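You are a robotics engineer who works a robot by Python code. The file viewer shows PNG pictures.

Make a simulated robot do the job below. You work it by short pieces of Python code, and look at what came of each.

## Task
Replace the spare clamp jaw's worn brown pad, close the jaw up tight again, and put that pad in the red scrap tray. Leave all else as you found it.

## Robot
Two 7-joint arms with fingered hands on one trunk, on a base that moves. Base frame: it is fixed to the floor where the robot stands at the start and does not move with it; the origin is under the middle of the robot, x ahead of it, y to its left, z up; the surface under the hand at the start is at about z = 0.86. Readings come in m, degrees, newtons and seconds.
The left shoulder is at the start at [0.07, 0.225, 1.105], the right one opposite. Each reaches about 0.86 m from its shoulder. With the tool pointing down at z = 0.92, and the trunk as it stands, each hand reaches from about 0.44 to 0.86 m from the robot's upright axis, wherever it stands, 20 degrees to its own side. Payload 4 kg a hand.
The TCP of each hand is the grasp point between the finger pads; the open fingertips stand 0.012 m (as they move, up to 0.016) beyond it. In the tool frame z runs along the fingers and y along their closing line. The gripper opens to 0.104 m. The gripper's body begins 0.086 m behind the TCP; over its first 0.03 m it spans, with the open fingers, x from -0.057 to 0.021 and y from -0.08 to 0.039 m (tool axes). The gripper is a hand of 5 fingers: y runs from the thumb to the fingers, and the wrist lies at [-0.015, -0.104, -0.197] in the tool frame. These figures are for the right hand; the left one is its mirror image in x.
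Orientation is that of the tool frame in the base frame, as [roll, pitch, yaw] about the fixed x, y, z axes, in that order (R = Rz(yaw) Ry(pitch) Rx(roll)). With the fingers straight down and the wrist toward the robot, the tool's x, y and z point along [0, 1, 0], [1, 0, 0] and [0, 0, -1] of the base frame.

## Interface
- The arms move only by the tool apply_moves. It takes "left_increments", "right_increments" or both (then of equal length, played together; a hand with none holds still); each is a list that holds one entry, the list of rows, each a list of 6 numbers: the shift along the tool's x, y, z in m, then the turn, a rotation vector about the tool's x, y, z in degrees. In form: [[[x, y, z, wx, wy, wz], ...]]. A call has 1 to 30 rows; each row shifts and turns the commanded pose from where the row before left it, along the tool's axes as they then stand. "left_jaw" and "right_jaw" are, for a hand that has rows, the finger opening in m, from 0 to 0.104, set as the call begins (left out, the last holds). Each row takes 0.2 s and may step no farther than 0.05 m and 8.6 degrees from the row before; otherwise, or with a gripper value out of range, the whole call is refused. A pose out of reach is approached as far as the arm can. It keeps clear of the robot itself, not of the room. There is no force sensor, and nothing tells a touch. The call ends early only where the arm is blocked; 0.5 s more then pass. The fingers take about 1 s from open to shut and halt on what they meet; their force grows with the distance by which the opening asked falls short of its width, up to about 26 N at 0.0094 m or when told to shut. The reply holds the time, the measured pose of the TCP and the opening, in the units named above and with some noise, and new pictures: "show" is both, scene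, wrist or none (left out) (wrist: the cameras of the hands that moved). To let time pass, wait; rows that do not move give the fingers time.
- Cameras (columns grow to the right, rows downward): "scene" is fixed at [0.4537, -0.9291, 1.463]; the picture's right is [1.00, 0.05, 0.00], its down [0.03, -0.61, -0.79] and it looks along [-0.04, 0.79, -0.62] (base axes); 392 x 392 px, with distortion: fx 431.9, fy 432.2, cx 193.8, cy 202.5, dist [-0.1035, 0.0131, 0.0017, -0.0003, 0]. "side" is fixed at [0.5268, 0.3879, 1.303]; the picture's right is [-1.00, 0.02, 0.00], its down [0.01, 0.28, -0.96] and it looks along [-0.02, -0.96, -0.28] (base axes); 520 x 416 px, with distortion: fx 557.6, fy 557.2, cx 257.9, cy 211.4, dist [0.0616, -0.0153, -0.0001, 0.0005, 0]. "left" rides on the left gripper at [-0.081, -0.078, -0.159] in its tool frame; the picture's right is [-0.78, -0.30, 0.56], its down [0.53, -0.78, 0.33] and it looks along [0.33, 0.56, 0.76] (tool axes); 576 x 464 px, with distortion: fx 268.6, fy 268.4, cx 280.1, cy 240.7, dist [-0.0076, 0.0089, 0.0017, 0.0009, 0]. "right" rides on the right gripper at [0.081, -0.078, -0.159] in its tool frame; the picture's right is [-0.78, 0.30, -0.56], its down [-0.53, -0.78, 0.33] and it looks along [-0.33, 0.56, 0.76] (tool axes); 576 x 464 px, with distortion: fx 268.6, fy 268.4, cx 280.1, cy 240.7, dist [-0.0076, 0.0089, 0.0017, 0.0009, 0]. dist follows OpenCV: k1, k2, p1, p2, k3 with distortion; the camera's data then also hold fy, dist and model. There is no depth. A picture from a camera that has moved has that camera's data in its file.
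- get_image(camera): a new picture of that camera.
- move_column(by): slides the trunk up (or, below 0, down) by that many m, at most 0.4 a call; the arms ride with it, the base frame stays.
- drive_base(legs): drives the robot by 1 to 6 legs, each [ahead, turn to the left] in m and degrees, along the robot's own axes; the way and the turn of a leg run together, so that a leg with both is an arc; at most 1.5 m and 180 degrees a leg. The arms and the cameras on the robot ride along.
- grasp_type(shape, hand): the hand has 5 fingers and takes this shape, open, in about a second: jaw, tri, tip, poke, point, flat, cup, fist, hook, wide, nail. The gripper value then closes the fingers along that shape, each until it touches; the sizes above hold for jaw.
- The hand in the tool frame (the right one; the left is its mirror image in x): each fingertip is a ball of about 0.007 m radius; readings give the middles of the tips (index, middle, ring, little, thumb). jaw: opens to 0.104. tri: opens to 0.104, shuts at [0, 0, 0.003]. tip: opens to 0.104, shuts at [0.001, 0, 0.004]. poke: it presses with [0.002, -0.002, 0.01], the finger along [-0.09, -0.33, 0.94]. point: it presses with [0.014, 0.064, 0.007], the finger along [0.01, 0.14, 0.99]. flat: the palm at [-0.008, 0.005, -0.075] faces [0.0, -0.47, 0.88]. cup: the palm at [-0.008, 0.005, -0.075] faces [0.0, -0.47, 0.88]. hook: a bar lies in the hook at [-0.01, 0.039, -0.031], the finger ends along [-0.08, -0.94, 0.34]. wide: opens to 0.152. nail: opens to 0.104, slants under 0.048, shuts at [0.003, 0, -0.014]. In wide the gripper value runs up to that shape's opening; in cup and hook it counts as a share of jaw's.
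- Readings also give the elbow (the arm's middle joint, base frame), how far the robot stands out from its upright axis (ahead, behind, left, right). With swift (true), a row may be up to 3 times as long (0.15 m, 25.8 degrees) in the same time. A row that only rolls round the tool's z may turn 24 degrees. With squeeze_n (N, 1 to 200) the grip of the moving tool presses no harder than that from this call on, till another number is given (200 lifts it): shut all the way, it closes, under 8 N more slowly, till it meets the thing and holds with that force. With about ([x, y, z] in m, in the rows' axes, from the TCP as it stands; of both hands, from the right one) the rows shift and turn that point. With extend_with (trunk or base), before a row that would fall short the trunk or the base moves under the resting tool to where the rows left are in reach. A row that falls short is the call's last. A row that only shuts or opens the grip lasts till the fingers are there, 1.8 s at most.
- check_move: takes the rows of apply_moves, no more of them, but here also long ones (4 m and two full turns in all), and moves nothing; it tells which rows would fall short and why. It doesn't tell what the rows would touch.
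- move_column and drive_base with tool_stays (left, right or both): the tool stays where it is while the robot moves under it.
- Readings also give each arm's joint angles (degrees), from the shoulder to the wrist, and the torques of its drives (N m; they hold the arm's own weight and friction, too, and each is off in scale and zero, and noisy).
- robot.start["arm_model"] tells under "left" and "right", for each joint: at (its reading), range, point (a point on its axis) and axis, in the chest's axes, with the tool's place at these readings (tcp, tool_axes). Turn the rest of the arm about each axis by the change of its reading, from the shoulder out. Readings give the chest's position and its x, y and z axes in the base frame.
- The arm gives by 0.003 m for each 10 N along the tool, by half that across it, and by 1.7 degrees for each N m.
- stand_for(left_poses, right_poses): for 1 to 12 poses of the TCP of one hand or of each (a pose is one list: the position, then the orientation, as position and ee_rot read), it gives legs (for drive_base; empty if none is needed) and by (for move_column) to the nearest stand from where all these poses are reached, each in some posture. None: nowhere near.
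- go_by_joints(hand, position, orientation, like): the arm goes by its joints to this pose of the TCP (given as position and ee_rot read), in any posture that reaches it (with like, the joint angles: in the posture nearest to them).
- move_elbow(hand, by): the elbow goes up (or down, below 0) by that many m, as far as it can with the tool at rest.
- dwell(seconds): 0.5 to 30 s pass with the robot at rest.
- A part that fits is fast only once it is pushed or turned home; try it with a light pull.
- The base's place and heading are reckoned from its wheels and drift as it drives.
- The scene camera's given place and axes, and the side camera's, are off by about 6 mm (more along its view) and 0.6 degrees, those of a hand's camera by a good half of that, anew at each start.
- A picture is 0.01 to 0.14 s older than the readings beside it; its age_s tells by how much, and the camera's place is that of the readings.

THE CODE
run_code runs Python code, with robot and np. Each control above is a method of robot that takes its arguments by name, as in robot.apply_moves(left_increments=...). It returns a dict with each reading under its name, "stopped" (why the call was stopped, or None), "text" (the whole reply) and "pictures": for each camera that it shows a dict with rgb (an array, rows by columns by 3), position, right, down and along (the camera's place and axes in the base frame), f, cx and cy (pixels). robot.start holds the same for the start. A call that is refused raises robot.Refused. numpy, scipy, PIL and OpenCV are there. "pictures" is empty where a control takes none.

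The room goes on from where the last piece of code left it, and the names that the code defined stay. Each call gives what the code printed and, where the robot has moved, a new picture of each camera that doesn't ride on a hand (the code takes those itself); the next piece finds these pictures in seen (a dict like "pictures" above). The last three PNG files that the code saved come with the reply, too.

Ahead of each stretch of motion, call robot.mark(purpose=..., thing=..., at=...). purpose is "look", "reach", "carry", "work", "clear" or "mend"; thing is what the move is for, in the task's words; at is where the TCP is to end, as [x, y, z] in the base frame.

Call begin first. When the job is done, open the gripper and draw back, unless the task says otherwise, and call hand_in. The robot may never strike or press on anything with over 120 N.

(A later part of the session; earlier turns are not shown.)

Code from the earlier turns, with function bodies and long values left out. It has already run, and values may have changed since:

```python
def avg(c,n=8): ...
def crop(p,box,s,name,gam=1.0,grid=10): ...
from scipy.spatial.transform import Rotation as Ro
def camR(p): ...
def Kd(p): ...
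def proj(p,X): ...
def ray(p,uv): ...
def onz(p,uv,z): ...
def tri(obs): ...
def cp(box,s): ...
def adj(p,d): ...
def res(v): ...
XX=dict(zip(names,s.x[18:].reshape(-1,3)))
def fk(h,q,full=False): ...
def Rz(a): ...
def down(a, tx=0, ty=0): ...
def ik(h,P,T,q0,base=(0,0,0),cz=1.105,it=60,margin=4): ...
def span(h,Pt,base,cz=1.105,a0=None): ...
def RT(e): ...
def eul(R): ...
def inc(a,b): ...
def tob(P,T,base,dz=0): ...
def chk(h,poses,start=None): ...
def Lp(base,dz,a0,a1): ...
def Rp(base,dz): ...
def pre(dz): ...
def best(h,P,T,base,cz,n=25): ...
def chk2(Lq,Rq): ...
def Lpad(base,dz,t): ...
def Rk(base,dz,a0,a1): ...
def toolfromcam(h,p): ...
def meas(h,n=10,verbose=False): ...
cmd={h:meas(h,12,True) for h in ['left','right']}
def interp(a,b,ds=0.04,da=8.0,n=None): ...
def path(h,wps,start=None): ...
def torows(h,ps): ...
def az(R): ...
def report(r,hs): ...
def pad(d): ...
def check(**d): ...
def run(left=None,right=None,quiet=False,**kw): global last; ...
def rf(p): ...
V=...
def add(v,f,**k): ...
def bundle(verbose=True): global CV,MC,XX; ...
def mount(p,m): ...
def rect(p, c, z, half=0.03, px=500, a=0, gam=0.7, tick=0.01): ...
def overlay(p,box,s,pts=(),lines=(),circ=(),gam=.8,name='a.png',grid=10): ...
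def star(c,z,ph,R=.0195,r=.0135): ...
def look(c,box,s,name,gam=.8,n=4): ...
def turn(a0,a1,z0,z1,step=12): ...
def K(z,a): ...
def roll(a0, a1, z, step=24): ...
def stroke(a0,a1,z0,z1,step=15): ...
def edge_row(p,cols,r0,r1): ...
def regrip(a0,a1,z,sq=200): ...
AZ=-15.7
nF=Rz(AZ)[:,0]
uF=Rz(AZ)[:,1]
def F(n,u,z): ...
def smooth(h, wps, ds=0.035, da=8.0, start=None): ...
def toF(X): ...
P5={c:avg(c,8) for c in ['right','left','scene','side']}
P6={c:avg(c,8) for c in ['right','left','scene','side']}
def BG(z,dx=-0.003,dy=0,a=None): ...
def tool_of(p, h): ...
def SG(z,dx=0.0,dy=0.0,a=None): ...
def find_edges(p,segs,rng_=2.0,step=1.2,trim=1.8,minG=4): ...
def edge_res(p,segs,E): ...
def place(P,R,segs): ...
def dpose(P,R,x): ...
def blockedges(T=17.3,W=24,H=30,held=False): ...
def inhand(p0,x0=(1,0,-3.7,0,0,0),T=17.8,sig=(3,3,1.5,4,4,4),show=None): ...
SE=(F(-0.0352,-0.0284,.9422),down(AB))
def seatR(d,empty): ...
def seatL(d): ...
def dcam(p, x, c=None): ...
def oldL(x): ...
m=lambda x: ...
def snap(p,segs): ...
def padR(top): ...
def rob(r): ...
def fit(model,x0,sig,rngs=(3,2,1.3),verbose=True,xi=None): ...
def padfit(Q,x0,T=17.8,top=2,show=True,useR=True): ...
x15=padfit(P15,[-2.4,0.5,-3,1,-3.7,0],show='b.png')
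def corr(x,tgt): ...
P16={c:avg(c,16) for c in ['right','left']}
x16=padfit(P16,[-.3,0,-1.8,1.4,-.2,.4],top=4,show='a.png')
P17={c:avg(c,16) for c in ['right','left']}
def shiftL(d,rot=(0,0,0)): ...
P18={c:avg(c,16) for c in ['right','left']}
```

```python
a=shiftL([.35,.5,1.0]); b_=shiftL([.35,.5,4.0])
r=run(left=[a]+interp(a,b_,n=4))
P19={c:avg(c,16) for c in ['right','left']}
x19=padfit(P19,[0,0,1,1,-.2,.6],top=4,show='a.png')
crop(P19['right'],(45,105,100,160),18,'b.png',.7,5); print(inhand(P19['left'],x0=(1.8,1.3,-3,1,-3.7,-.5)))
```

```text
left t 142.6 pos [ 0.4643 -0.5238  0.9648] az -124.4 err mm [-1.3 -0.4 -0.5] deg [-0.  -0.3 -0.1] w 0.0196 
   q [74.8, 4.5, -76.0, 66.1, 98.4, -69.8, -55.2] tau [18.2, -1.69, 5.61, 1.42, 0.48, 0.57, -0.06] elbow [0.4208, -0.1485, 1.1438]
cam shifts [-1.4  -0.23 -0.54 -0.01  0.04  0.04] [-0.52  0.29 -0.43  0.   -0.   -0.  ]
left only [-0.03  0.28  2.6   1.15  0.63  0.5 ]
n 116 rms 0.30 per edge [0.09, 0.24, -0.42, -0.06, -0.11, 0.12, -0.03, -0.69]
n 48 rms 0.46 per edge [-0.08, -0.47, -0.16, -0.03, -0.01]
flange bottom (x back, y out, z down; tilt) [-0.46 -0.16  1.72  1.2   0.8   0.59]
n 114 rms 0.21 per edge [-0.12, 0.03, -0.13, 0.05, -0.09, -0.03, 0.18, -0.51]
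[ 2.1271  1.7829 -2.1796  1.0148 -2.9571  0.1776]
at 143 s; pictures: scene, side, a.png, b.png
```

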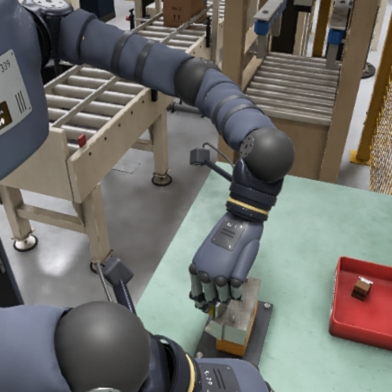

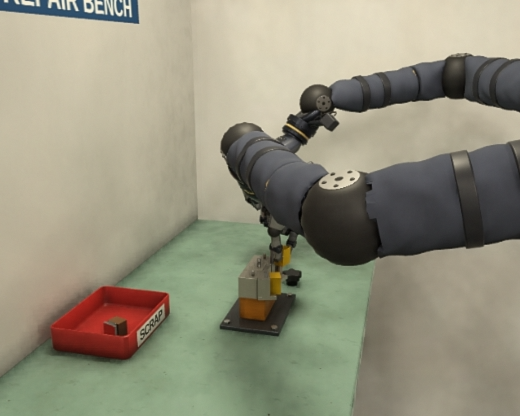

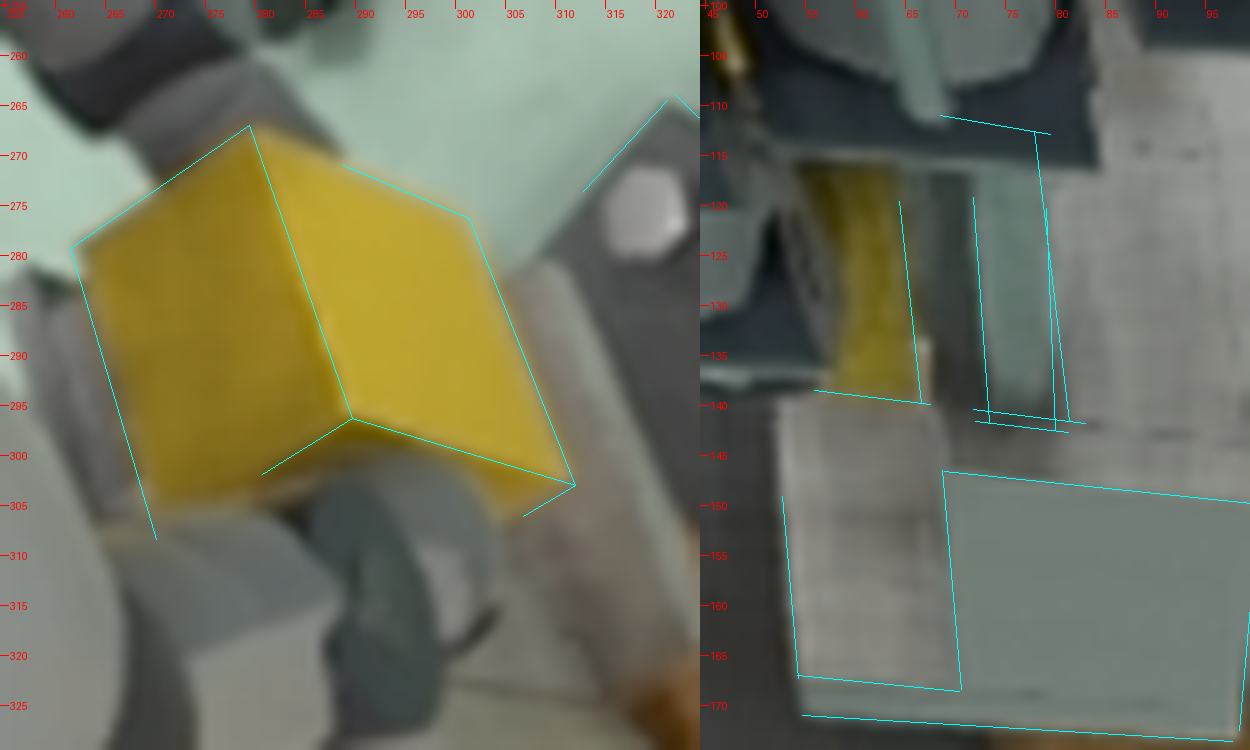

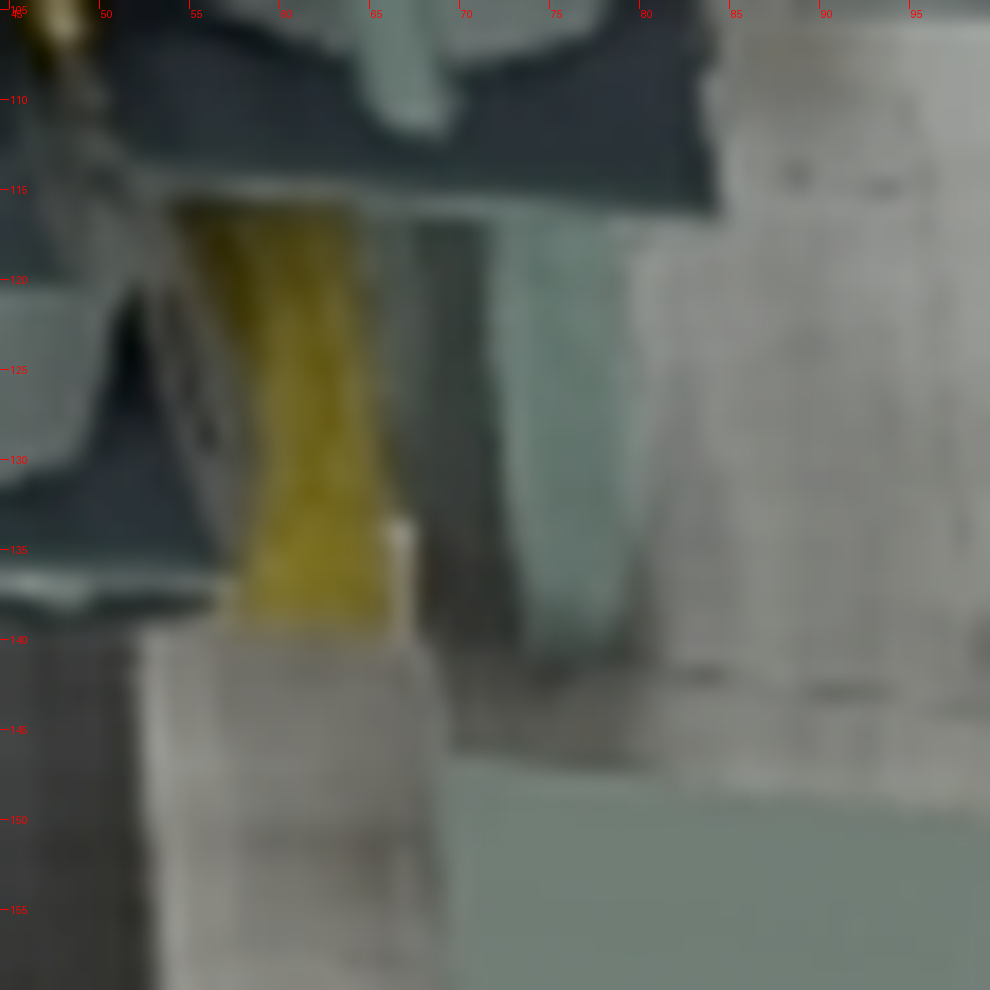

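```python
a=shiftL([.4,0,3.0]); b_=shiftL([.4,0,26.0])
r=run(left=interp(cmd['left'],a,n=2)+interp(a,b_,n=8)); print(r['left_fingertips'])
P20={c:avg(c,12) for c in ['right','left']}
x20=padfit(P20,[0,0,28,1,0,.6],top=4,show='a.png',useR=False)
crop(P20['left'],(230,235,335,345),10,'b.png',.6); print(inhand(P20['left'],x0=(1.8,1.3,-3,1,-3.7,-.5)))
```

```text
left t 145.1 pos [ 0.4657 -0.5242  0.94  ] az -124.4 err mm [-0.3 -0.6  0.7] deg [-0.  -0.3 -0.1] w 0.0195 
   q [72.3, 4.2, -76.5, 64.6, 97.2, -68.3, -57.3] tau [18.08, -1.63, 5.95, 0.85, 0.44, 0.46, -0.06] elbow [0.4197, -0.149, 1.1259]
[[-0.0018, 0.0183, 0.0036], [0.0079, -0.0017, -0.0592], [0.0252, -0.0041, -0.0662], [0.0371, -0.0052, -0.0697], [-0.0028, -0.0151, 0.0032]]
cam shifts [-0.58 -0.34 -0.53  0.01  0.09 -0.06] [-0.57  0.25 -0.41  0.   -0.01 -0.  ]
left only [-0.13 -0.54 28.48  1.09 -0.3   0.11]
flange bottom (x back, y out, z down; tilt) [-0.13 -0.54 28.48  1.09 -0.3   0.11]
n 115 rms 0.22 per edge [0.08, -0.03, 0.15, 0.04, -0.12, 0.01, 0.07, -0.51]
[ 1.4325  1.0372 -3.6715  1.0245 -3.6585 -0.5308]
at 145 s; pictures: scene, side, a.png, b.png
```

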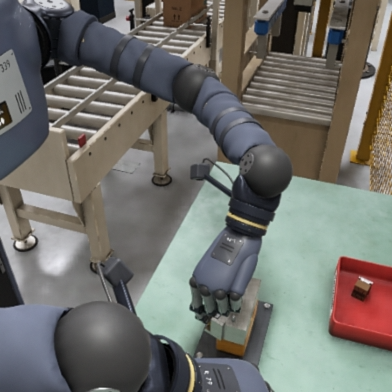

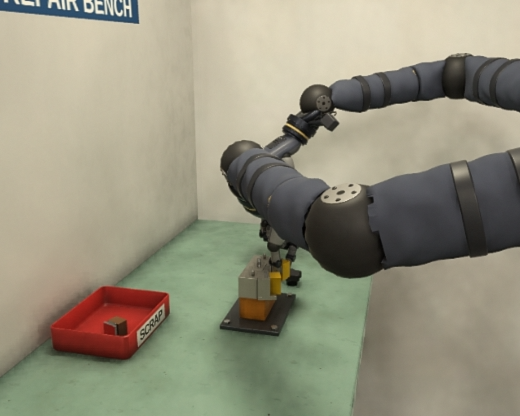

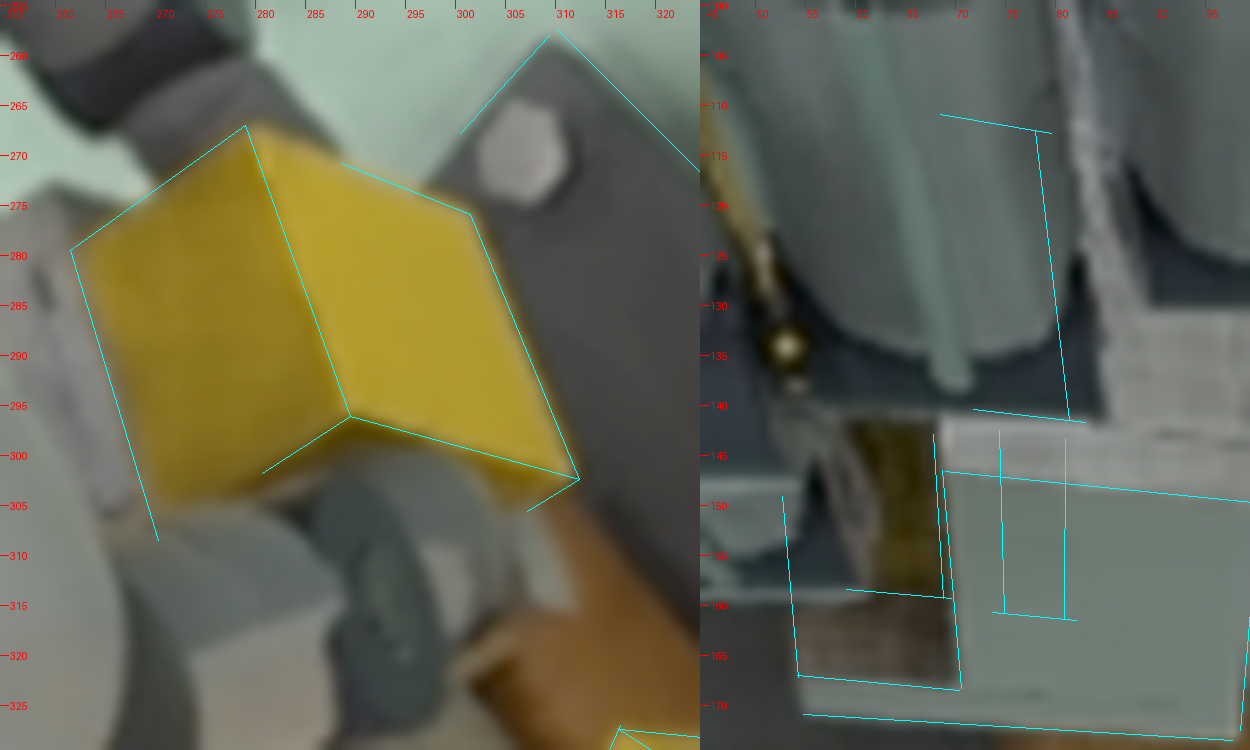

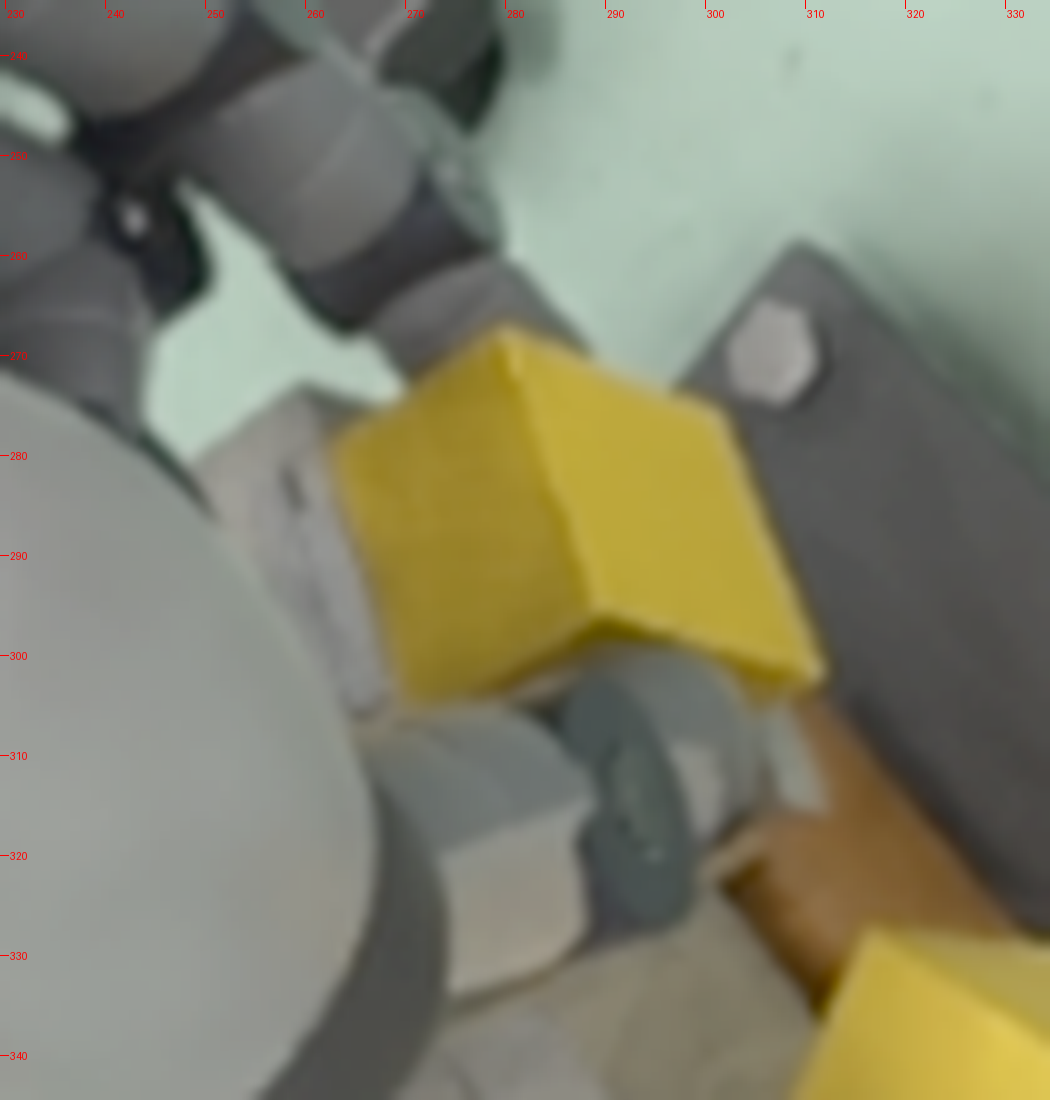

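```python
r=run(left=interp(cmd['left'],shiftL([0,0,4.2]),n=3))
P21={c:avg(c,8) for c in ['right','left']}
x21=padfit(P21,[0,0,30,1,0,.6],top=4,show=False,useR=False)
robot.mark(purpose='clear',thing='the new yellow pad',at=list(BG(.985)[0]))
r=run(left=[cmd['left']],left_jaw=0.037,quiet=True)
r=run(left=smooth('left',[shiftL([-1,0,-45])],ds=.015))
P22={c:avg(c,12) for c in ['right','left','side']}
crop(P22['left'],(255,255,395,405),7,'a.png',.7); crop(P22['right'],(20,90,130,200),10,'b.png',.7,5); crop(P22['side'],(235,235,305,305),12,'c.png',.6)
```

```text
left t 146.0 pos [ 0.4648 -0.5244  0.9376] az -124.4 err mm [-1.2 -0.8  2.5] deg [-0.  -0.1 -0.1] w 0.0197 
   q [72.0, 4.0, -76.5, 64.2, 97.1, -68.2, -57.7] tau [15.82, -1.86, 4.53, 0.88, 0.2, 0.41, -0.18] elbow [0.4171, -0.1485, 1.1262]
cam shifts [-0.29  0.16  0.66  0.05  0.09 -0.09] [-0.66  0.69 -0.39  0.   -0.    0.  ]
left only [ 0.04 -0.48 30.83  0.55 -0.57  0.02]
flange bottom (x back, y out, z down; tilt) [ 0.04 -0.48 30.83  0.55 -0.57  0.02]
left t 149.1 pos [ 0.4645 -0.5244  0.9793] az -124.5 err mm [-0.6 -1.4 -0.8] deg [ 0.1 -0.2 -0. ] w 0.0376 
   q [76.1, 4.7, -75.7, 66.7, 99.1, -70.5, -54.3] tau [17.48, -1.46, 6.19, 0.72, 0.55, 0.49, -0.08] elbow [0.4254, -0.1445, 1.1505]
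at 149 s; pictures: scene, side, a.png, b.png, c.png
```

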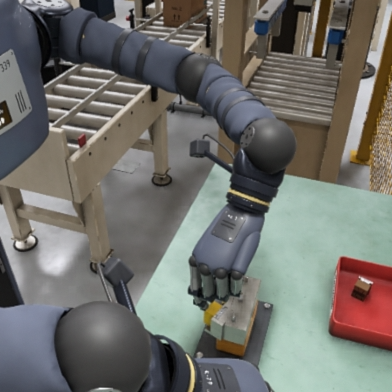

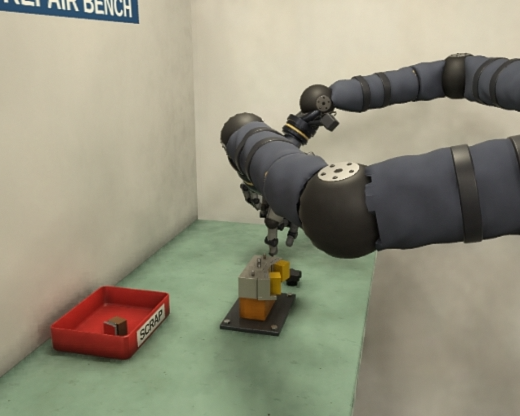

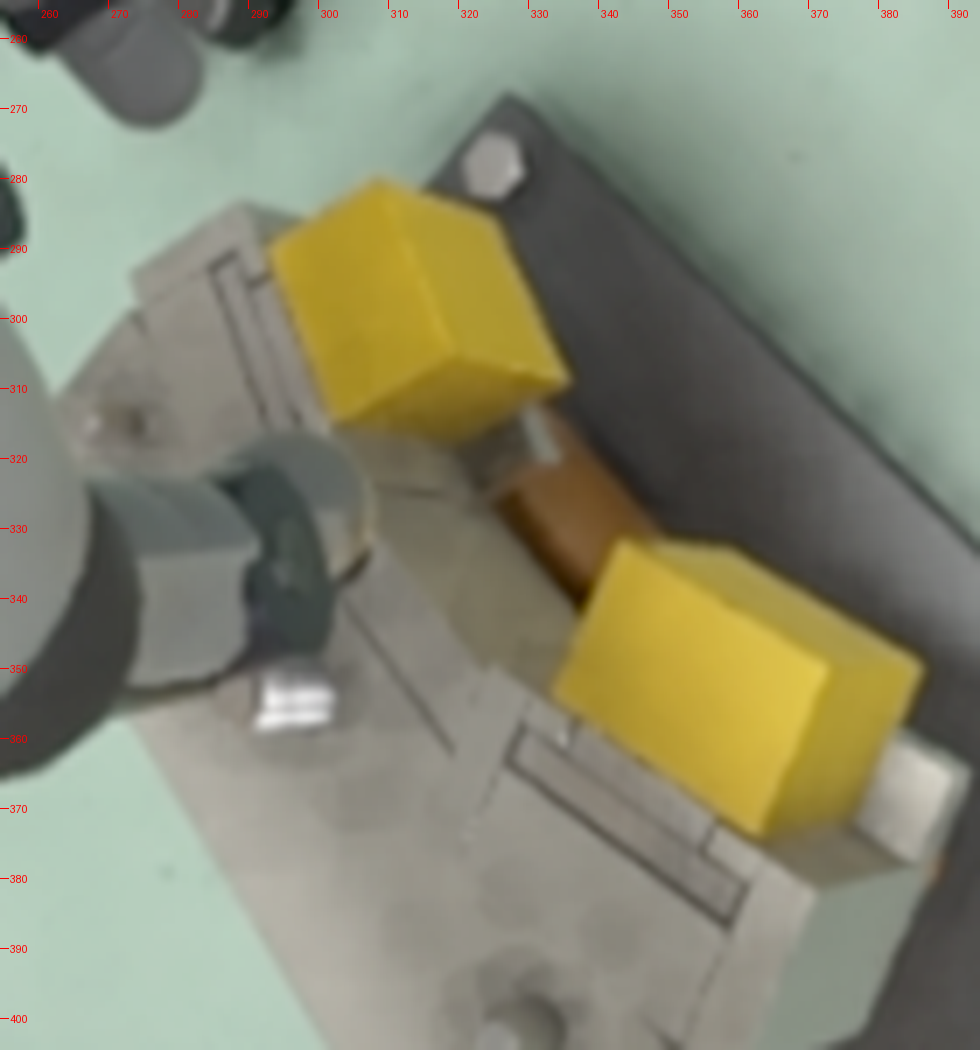

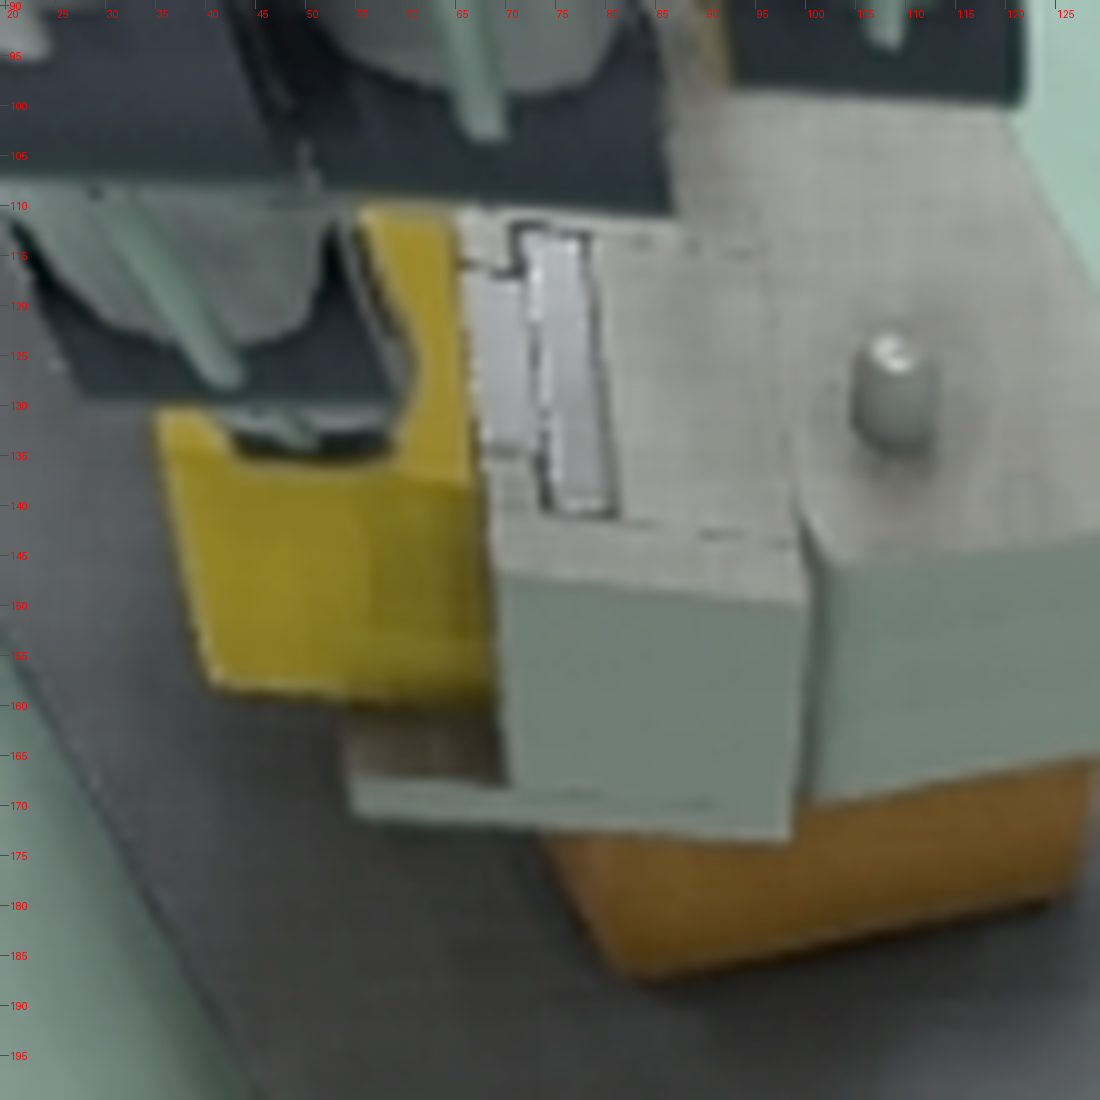

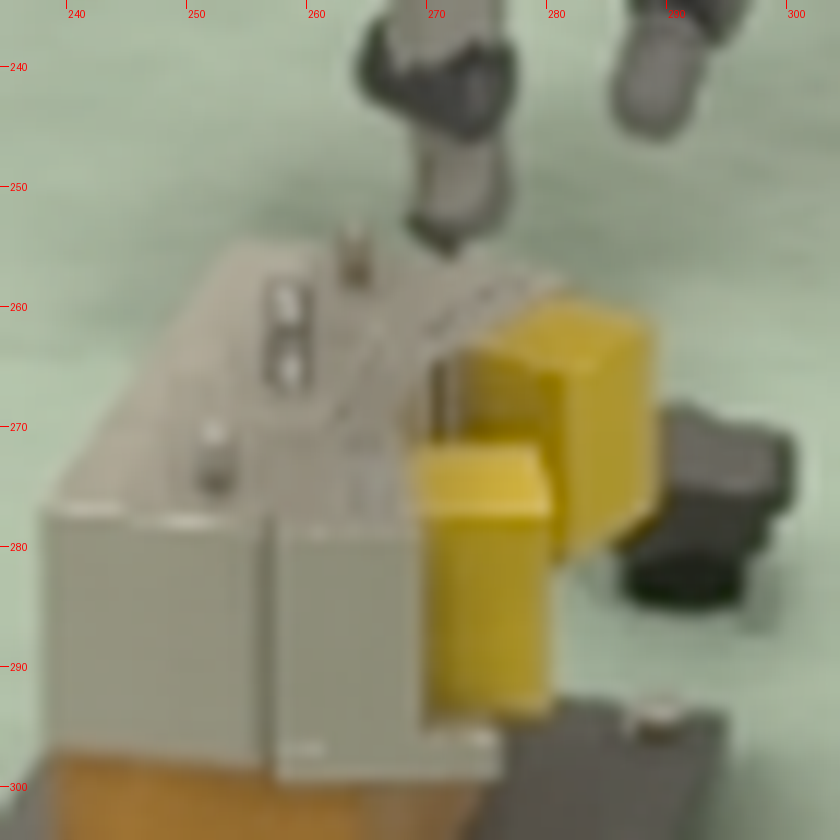

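```python
PARK=(F(-0.10,0.26,1.06),down(-48))
pl=smooth('left',[(F(-0.05,0.0,1.03),down(-112)),(F(-0.08,0.15,1.06),down(-72)),PARK])
pr=[cmd['right']]*5+smooth('right',[(F(0.01,-0.1,1.0),down(AZ+14)),(F(0,-0.008,.988),down(AZ)),(F(0,0,.975),down(AZ))],ds=.028,da=6)+[(F(0,0,.971),down(AZ)),(F(0,0,.9675),down(AZ))]
robot.mark(purpose='carry',thing='the keeper plate, back onto the jaw',at=list(F(0,0,.9505)))
print(len(pl),len(pr))
if check(left=pl,right=pr):
    r=run(left=pl,right=pr); print(r['right_fingertips'])
    P23={c:avg(c,12) for c in ['right','left','scene','side']}
    crop(P23['right'],(150,170,420,440),4,'a.png',.7); crop(P23['side'],(215,215,305,305),10,'b.png',.6)
    uv=proj(P23['left'],F(0,0,.95))[0].astype(int); print(uv); crop(P23['left'],(uv[0]-75,max(0,uv[1]-75),uv[0]+75,uv[1]+75),7,'c.png',.7)
```

```text
11 17
check: every row is in reach
left t 153.0 pos [ 0.4791 -0.2318  1.0604] az -48.1 err mm [ 0.5 -2.4  0.4] deg [0.1 0.3 0.1] w 0.0376 
   q [81.6, 61.5, -73.7, 128.0, 71.4, -68.8, 35.3] tau [11.54, 1.47, 5.89, -1.43, -0.36, 0.67, -0.01] elbow [0.3534, 0.1561, 1.2061]
right t 153.0 pos [ 0.5038 -0.505   0.9661] az -15.9 err mm [-0.7  1.8 -1.4] deg [-0.1 -0.2  0.2] w 0.0451 
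   q [96.1, 32.5, -108.2, 107.6, 51.8, -68.5, 87.7] tau [16.53, -0.28, 7.99, -0.79, -0.73, 0.06, -0.19] elbow [0.2293, -0.7329, 1.2484]
[[0.0089, 0.0303, 0.0037], [-0.0096, 0.0298, 0.0028], [-0.0251, -0.0041, -0.0661], [-0.0372, -0.0062, -0.0697], [0.0002, -0.0314, 0.0032]]
[376  93]
at 153 s; pictures: scene, side, a.png, b.png, c.png
```

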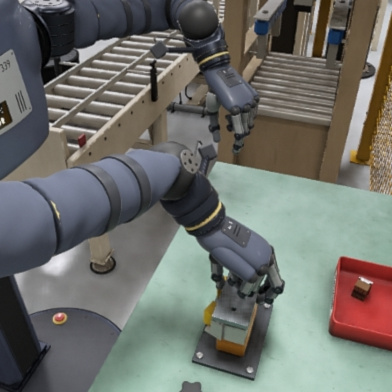

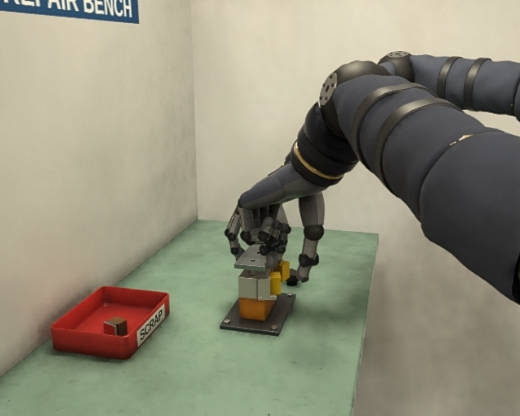

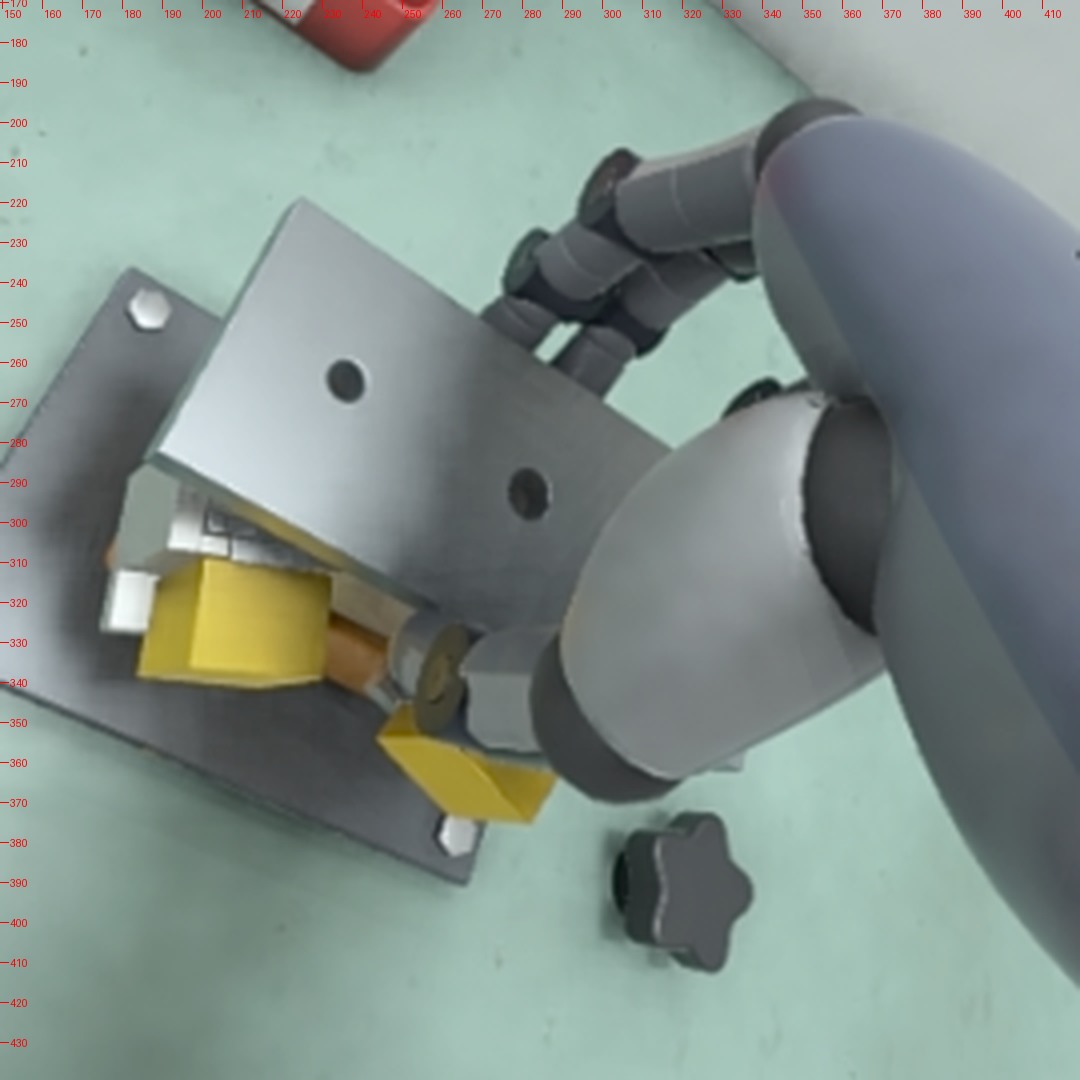

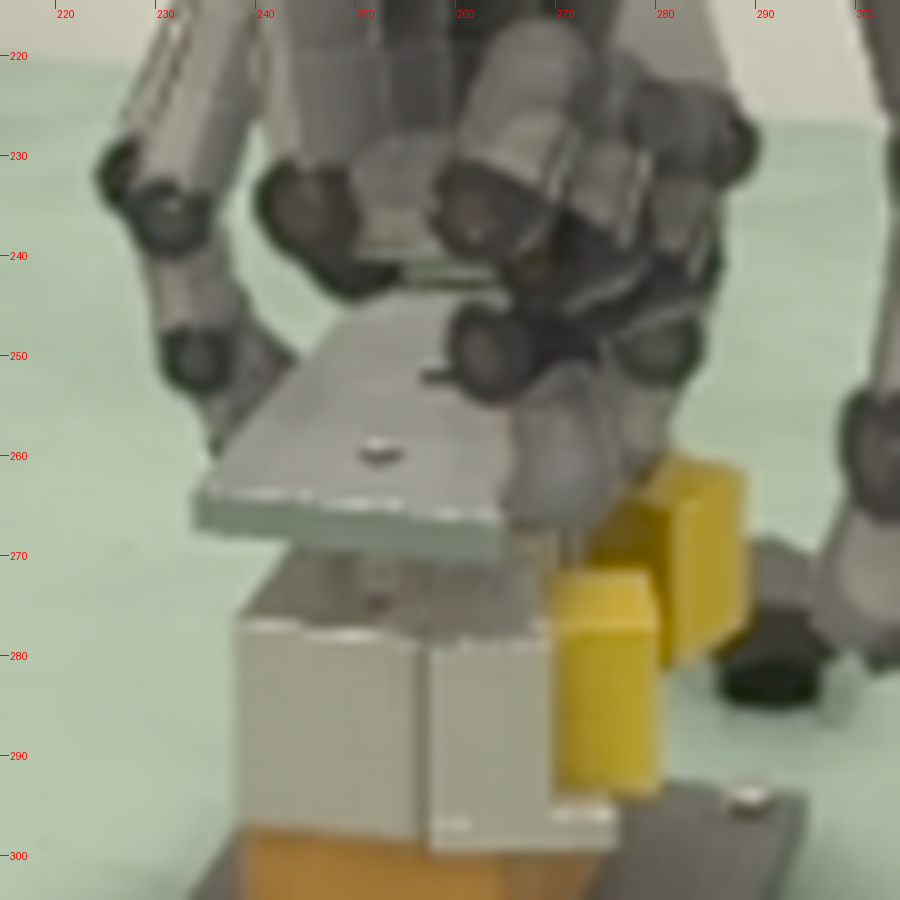

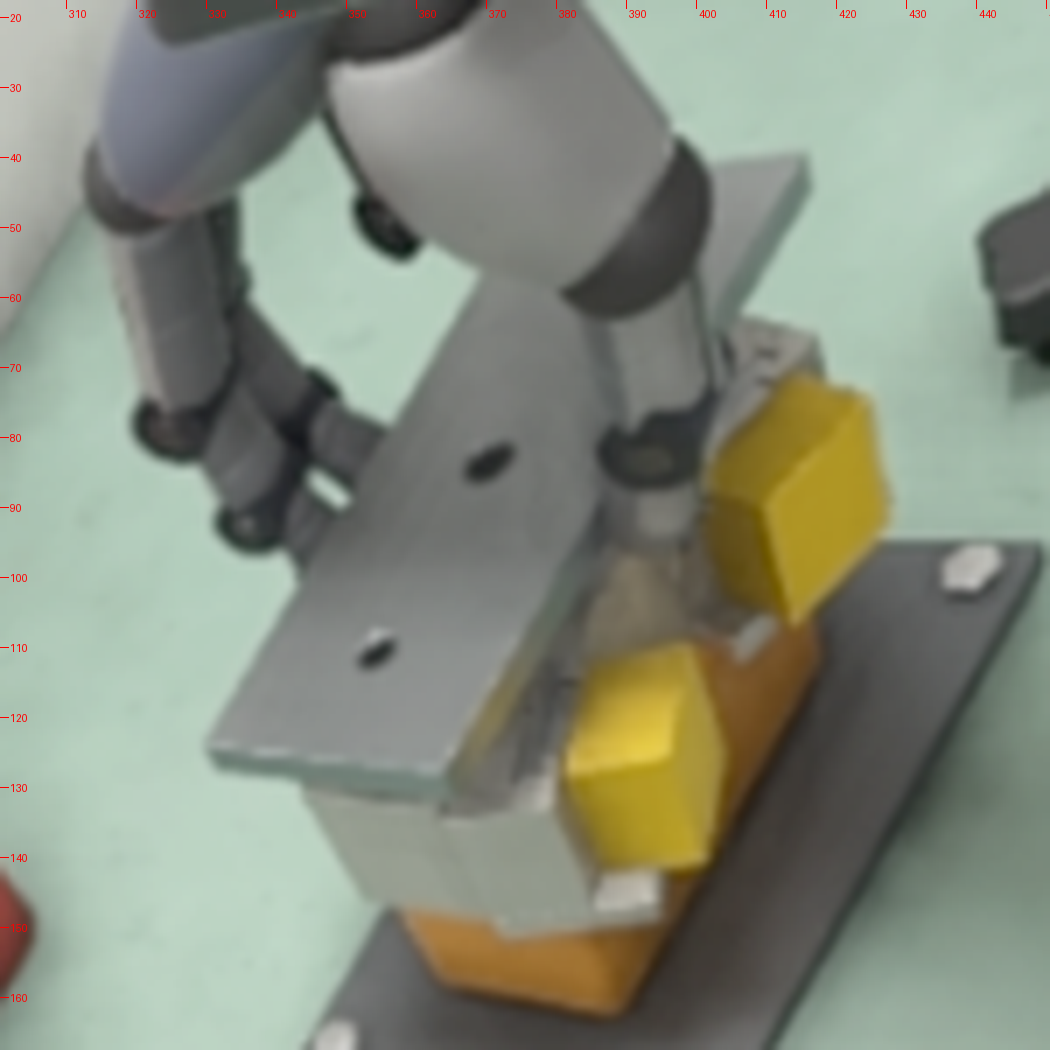

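```python
V['R5']=(P5['right'],'right')
add('R5',cp((150,170),4),y1=(221,663),y3=(233,545),y1b=(159,672),bPP=(168,289),bMM=(490,847),cPP=(149,242),cMM=(501,898),A=(155,456),B=(296,200),dw1=(344,381))
bundle(False)
pR5=CV['R5']; off5=pR5['position']-mount(P5['right'],MC['right'])['position']
c_pp,c_mp,c_mm=XX['c++'],XX['c-+'],XX['c--']
def seg(a,b,t0,t1): return (a+(b-a)*t0,a+(b-a)*t1)
fixP=[seg(c_pp,c_mp,0,.95),seg(c_mp,c_mm,0.05,.5),seg(c_mp,c_mm,.5,1),(c_pp,c_pp-uF*.02),(c_mm,c_mm+nF*.012),
      (XX['y1'],XX['y3']),(XX['y1'],XX['y1b']),(XX['y1b'],XX['y1b']+XX['y3']-XX['y1']),seg(XX['y1'],XX['y2'],0,.8)]
fixP=snap(pR5,fixP)
PL0=(F(-.0005,-.0003,.9497),Rz(AZ))
plE=place(*PL0,[((-26,61.7,0),(26,61.7,0)),((26,61.7,0),(26,15,0)),((26,-14,0),(26,-28,0)),((-26,61.7,0),(-26,12,0))])
plE=snap(pR5,plE)
def holes(p,Ps,rad=9):
    out=[]
    for X in Ps:
        c=proj(p,X)[0]; g=p['rgb'].astype(float).mean(2)
        yy,xx=np.mgrid[int(c[1])-rad:int(c[1])+rad+2,int(c[0])-rad:int(c[0])+rad+2]; out.append(c)
    return out
def platefit(Q,z0,name='a.png'):
    p=adj(mount(Q['right'],MC['right']),np.r_[off5,0,0,0])
    xc=fit(lambda x:[(dcam(p,x,PL0[0]),fixP)],np.zeros(6),[1,1,1,.15,.15,.15]); p=dcam(p,xc,PL0[0]); print('cam',xc.round(2))
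    def m(x):
        P_,R_=dpose(*PL0,x); T=lambda X:P_+R_@PL0[1].T@(X-PL0[0])
        return [(p,[(T(a),T(b)) for a,b in plE])]
    # expected: rigid with the camera
    Rc=camR(p)@camR(pR5).T; Pe=p['position']+Rc@(PL0[0]-pR5['position'])
    xe=np.r_[PL0[1].T@(Pe-PL0[0])*1e3,np.degrees(Ro.from_matrix(PL0[1].T@Rc@PL0[1]).as_rotvec())]; print('if rigid',xe.round(2))
    x=fit(m,xe,[1,1,.4,.7,.7,1]); print('plate n,u,z',x.round(2))
    overlay(p,(130,200,330,400),5,lines=m(x)[0][1]+fixP,gam=.7,name=name); return x
platefit(P6,18,'b.png'); xp=platefit(P23,16)
```

```text
n 273 rms 0.15 per edge [-0.01, -0.01, -0.01, 0.01, 0.02, 0.01, -0.2, -0.03, -0.05]
cam [ 0.1   0.33 -0.48 -0.06 -0.01  0.03]
if rigid [-0.97 -0.4  19.23  0.01  0.04  0.02]
n 177 rms 0.35 per edge [0.01, 0.03, -0.11, -0.01]
plate n,u,z [-0.16 -0.27 19.35  0.86  0.02  0.6 ]
n 268 rms 0.16 per edge [-0.02, -0.0, -0.02, -0.01, 0.23, -0.08, -0.08, -0.02, -0.01]
cam [ 0.23  0.81 -0.27 -0.1  -0.05 -0.01]
if rigid [-1.    0.5  17.38  0.05  0.11 -0.32]
n 178 rms 0.35 per edge [-0.0, 0.03, -0.1, 0.0]
plate n,u,z [-0.38  0.49 17.43  0.93  0.26 -0.17]
at 153 s; pictures: b.png, a.png
```

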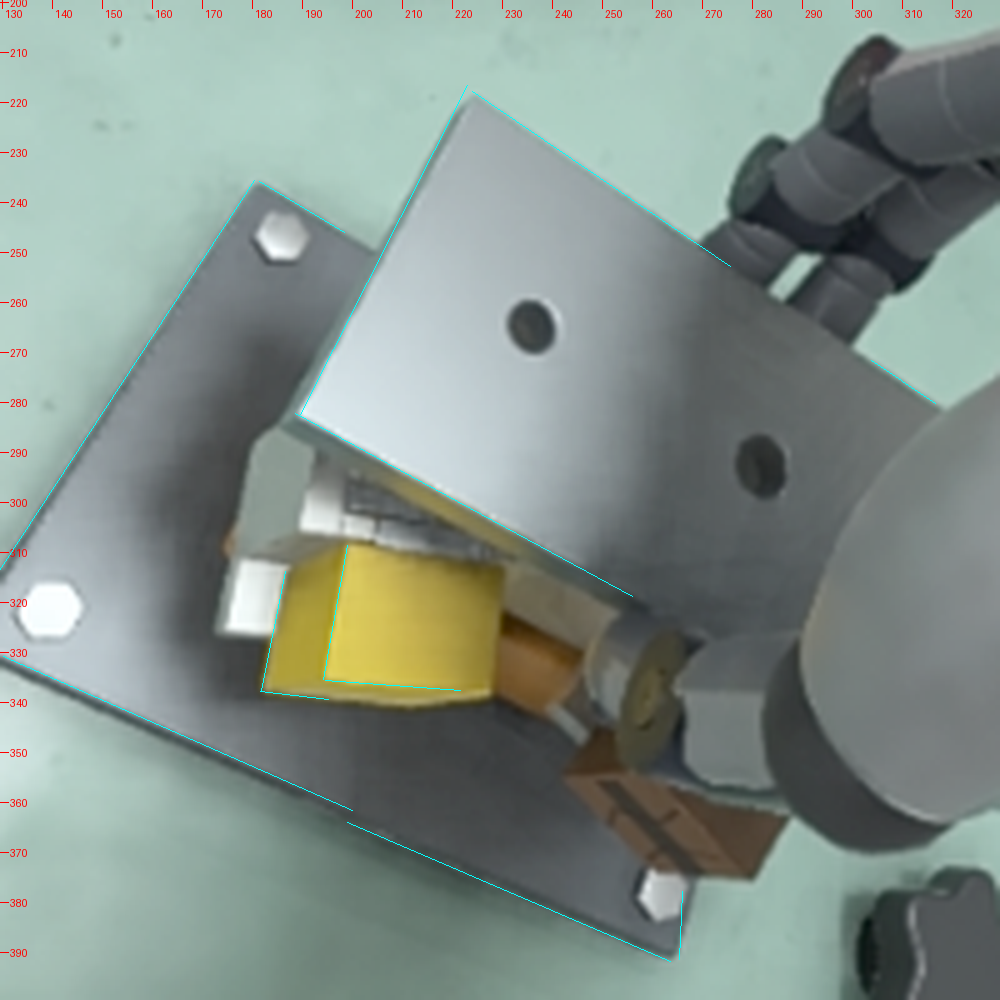

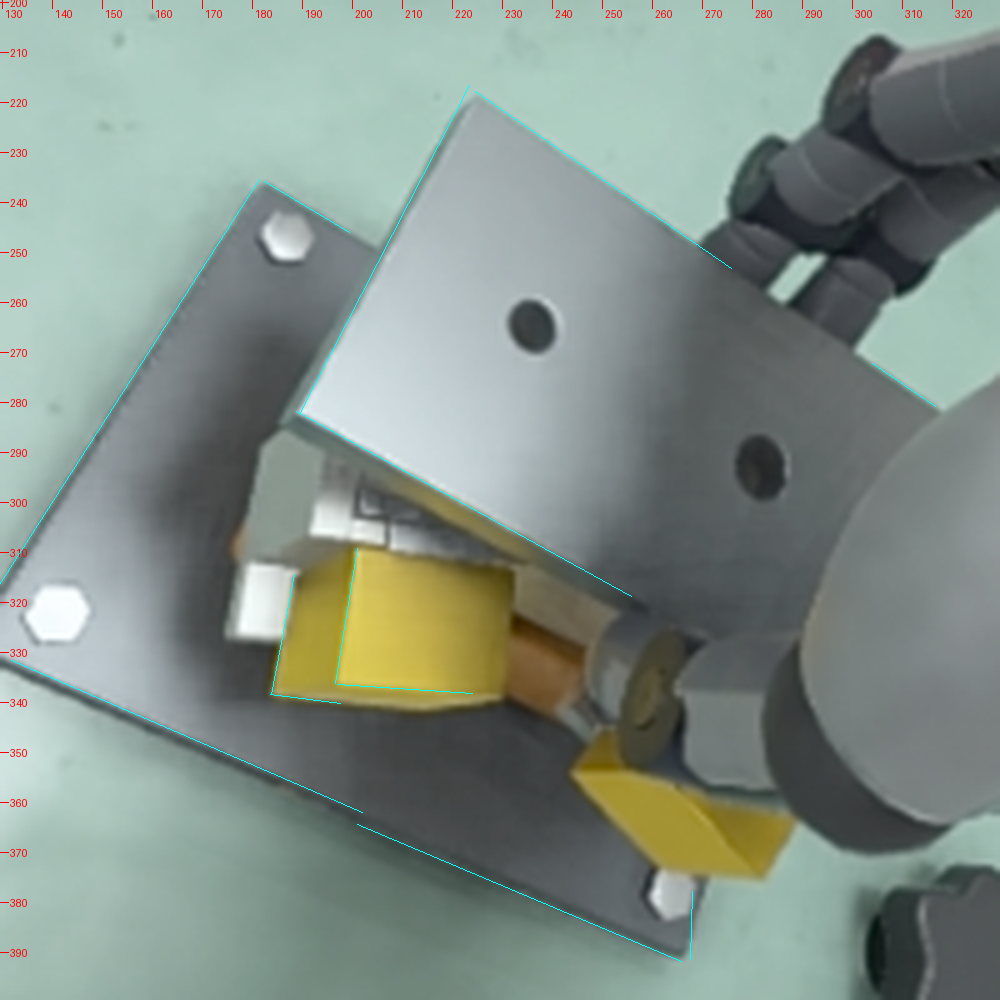

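```python
robot.mark(purpose='work',thing='seat the keeper plate on its dowels',at=list(F(0,0,.9505)))
r=run(right=path('right',[(F(.0002,-.0004,.9645),down(AZ+.15),.0015),(F(.0002,-.0004,.958),down(AZ+.15),.0016)]))
P24={c:avg(c,10) for c in ['right','left']}
xp=platefit(P24,8); crop(P24['left'],(300,20,450,170),7,'c.png',.7)
```

```text
right t 154.8 pos [ 0.5041 -0.5061  0.9591] az -15.4 err mm [-0.5  1.1  1.1] deg [-0.   0.  -0.1] w 0.0451 
   q [95.3, 32.6, -109.4, 107.2, 50.4, -66.9, 88.0] tau [15.83, 0.45, 6.75, -0.71, -0.77, -0.46, -0.27] elbow [0.2314, -0.7349, 1.2466]
n 278 rms 0.18 per edge [-0.01, -0.01, 0.0, 0.08, -0.0, -0.03, 0.06, 0.0, 0.01]
cam [ 0.4  -0.12 -1.27 -0.07 -0.01  0.  ]
if rigid [-0.61 -0.89  8.25 -0.01  0.18  0.23]
n 179 rms 0.34 per edge [-0.02, 0.03, -0.03, -0.0]
plate n,u,z [ 0.01 -0.52  8.28  0.22  0.26  0.19]
at 155 s; pictures: scene, side, a.png, c.png
```

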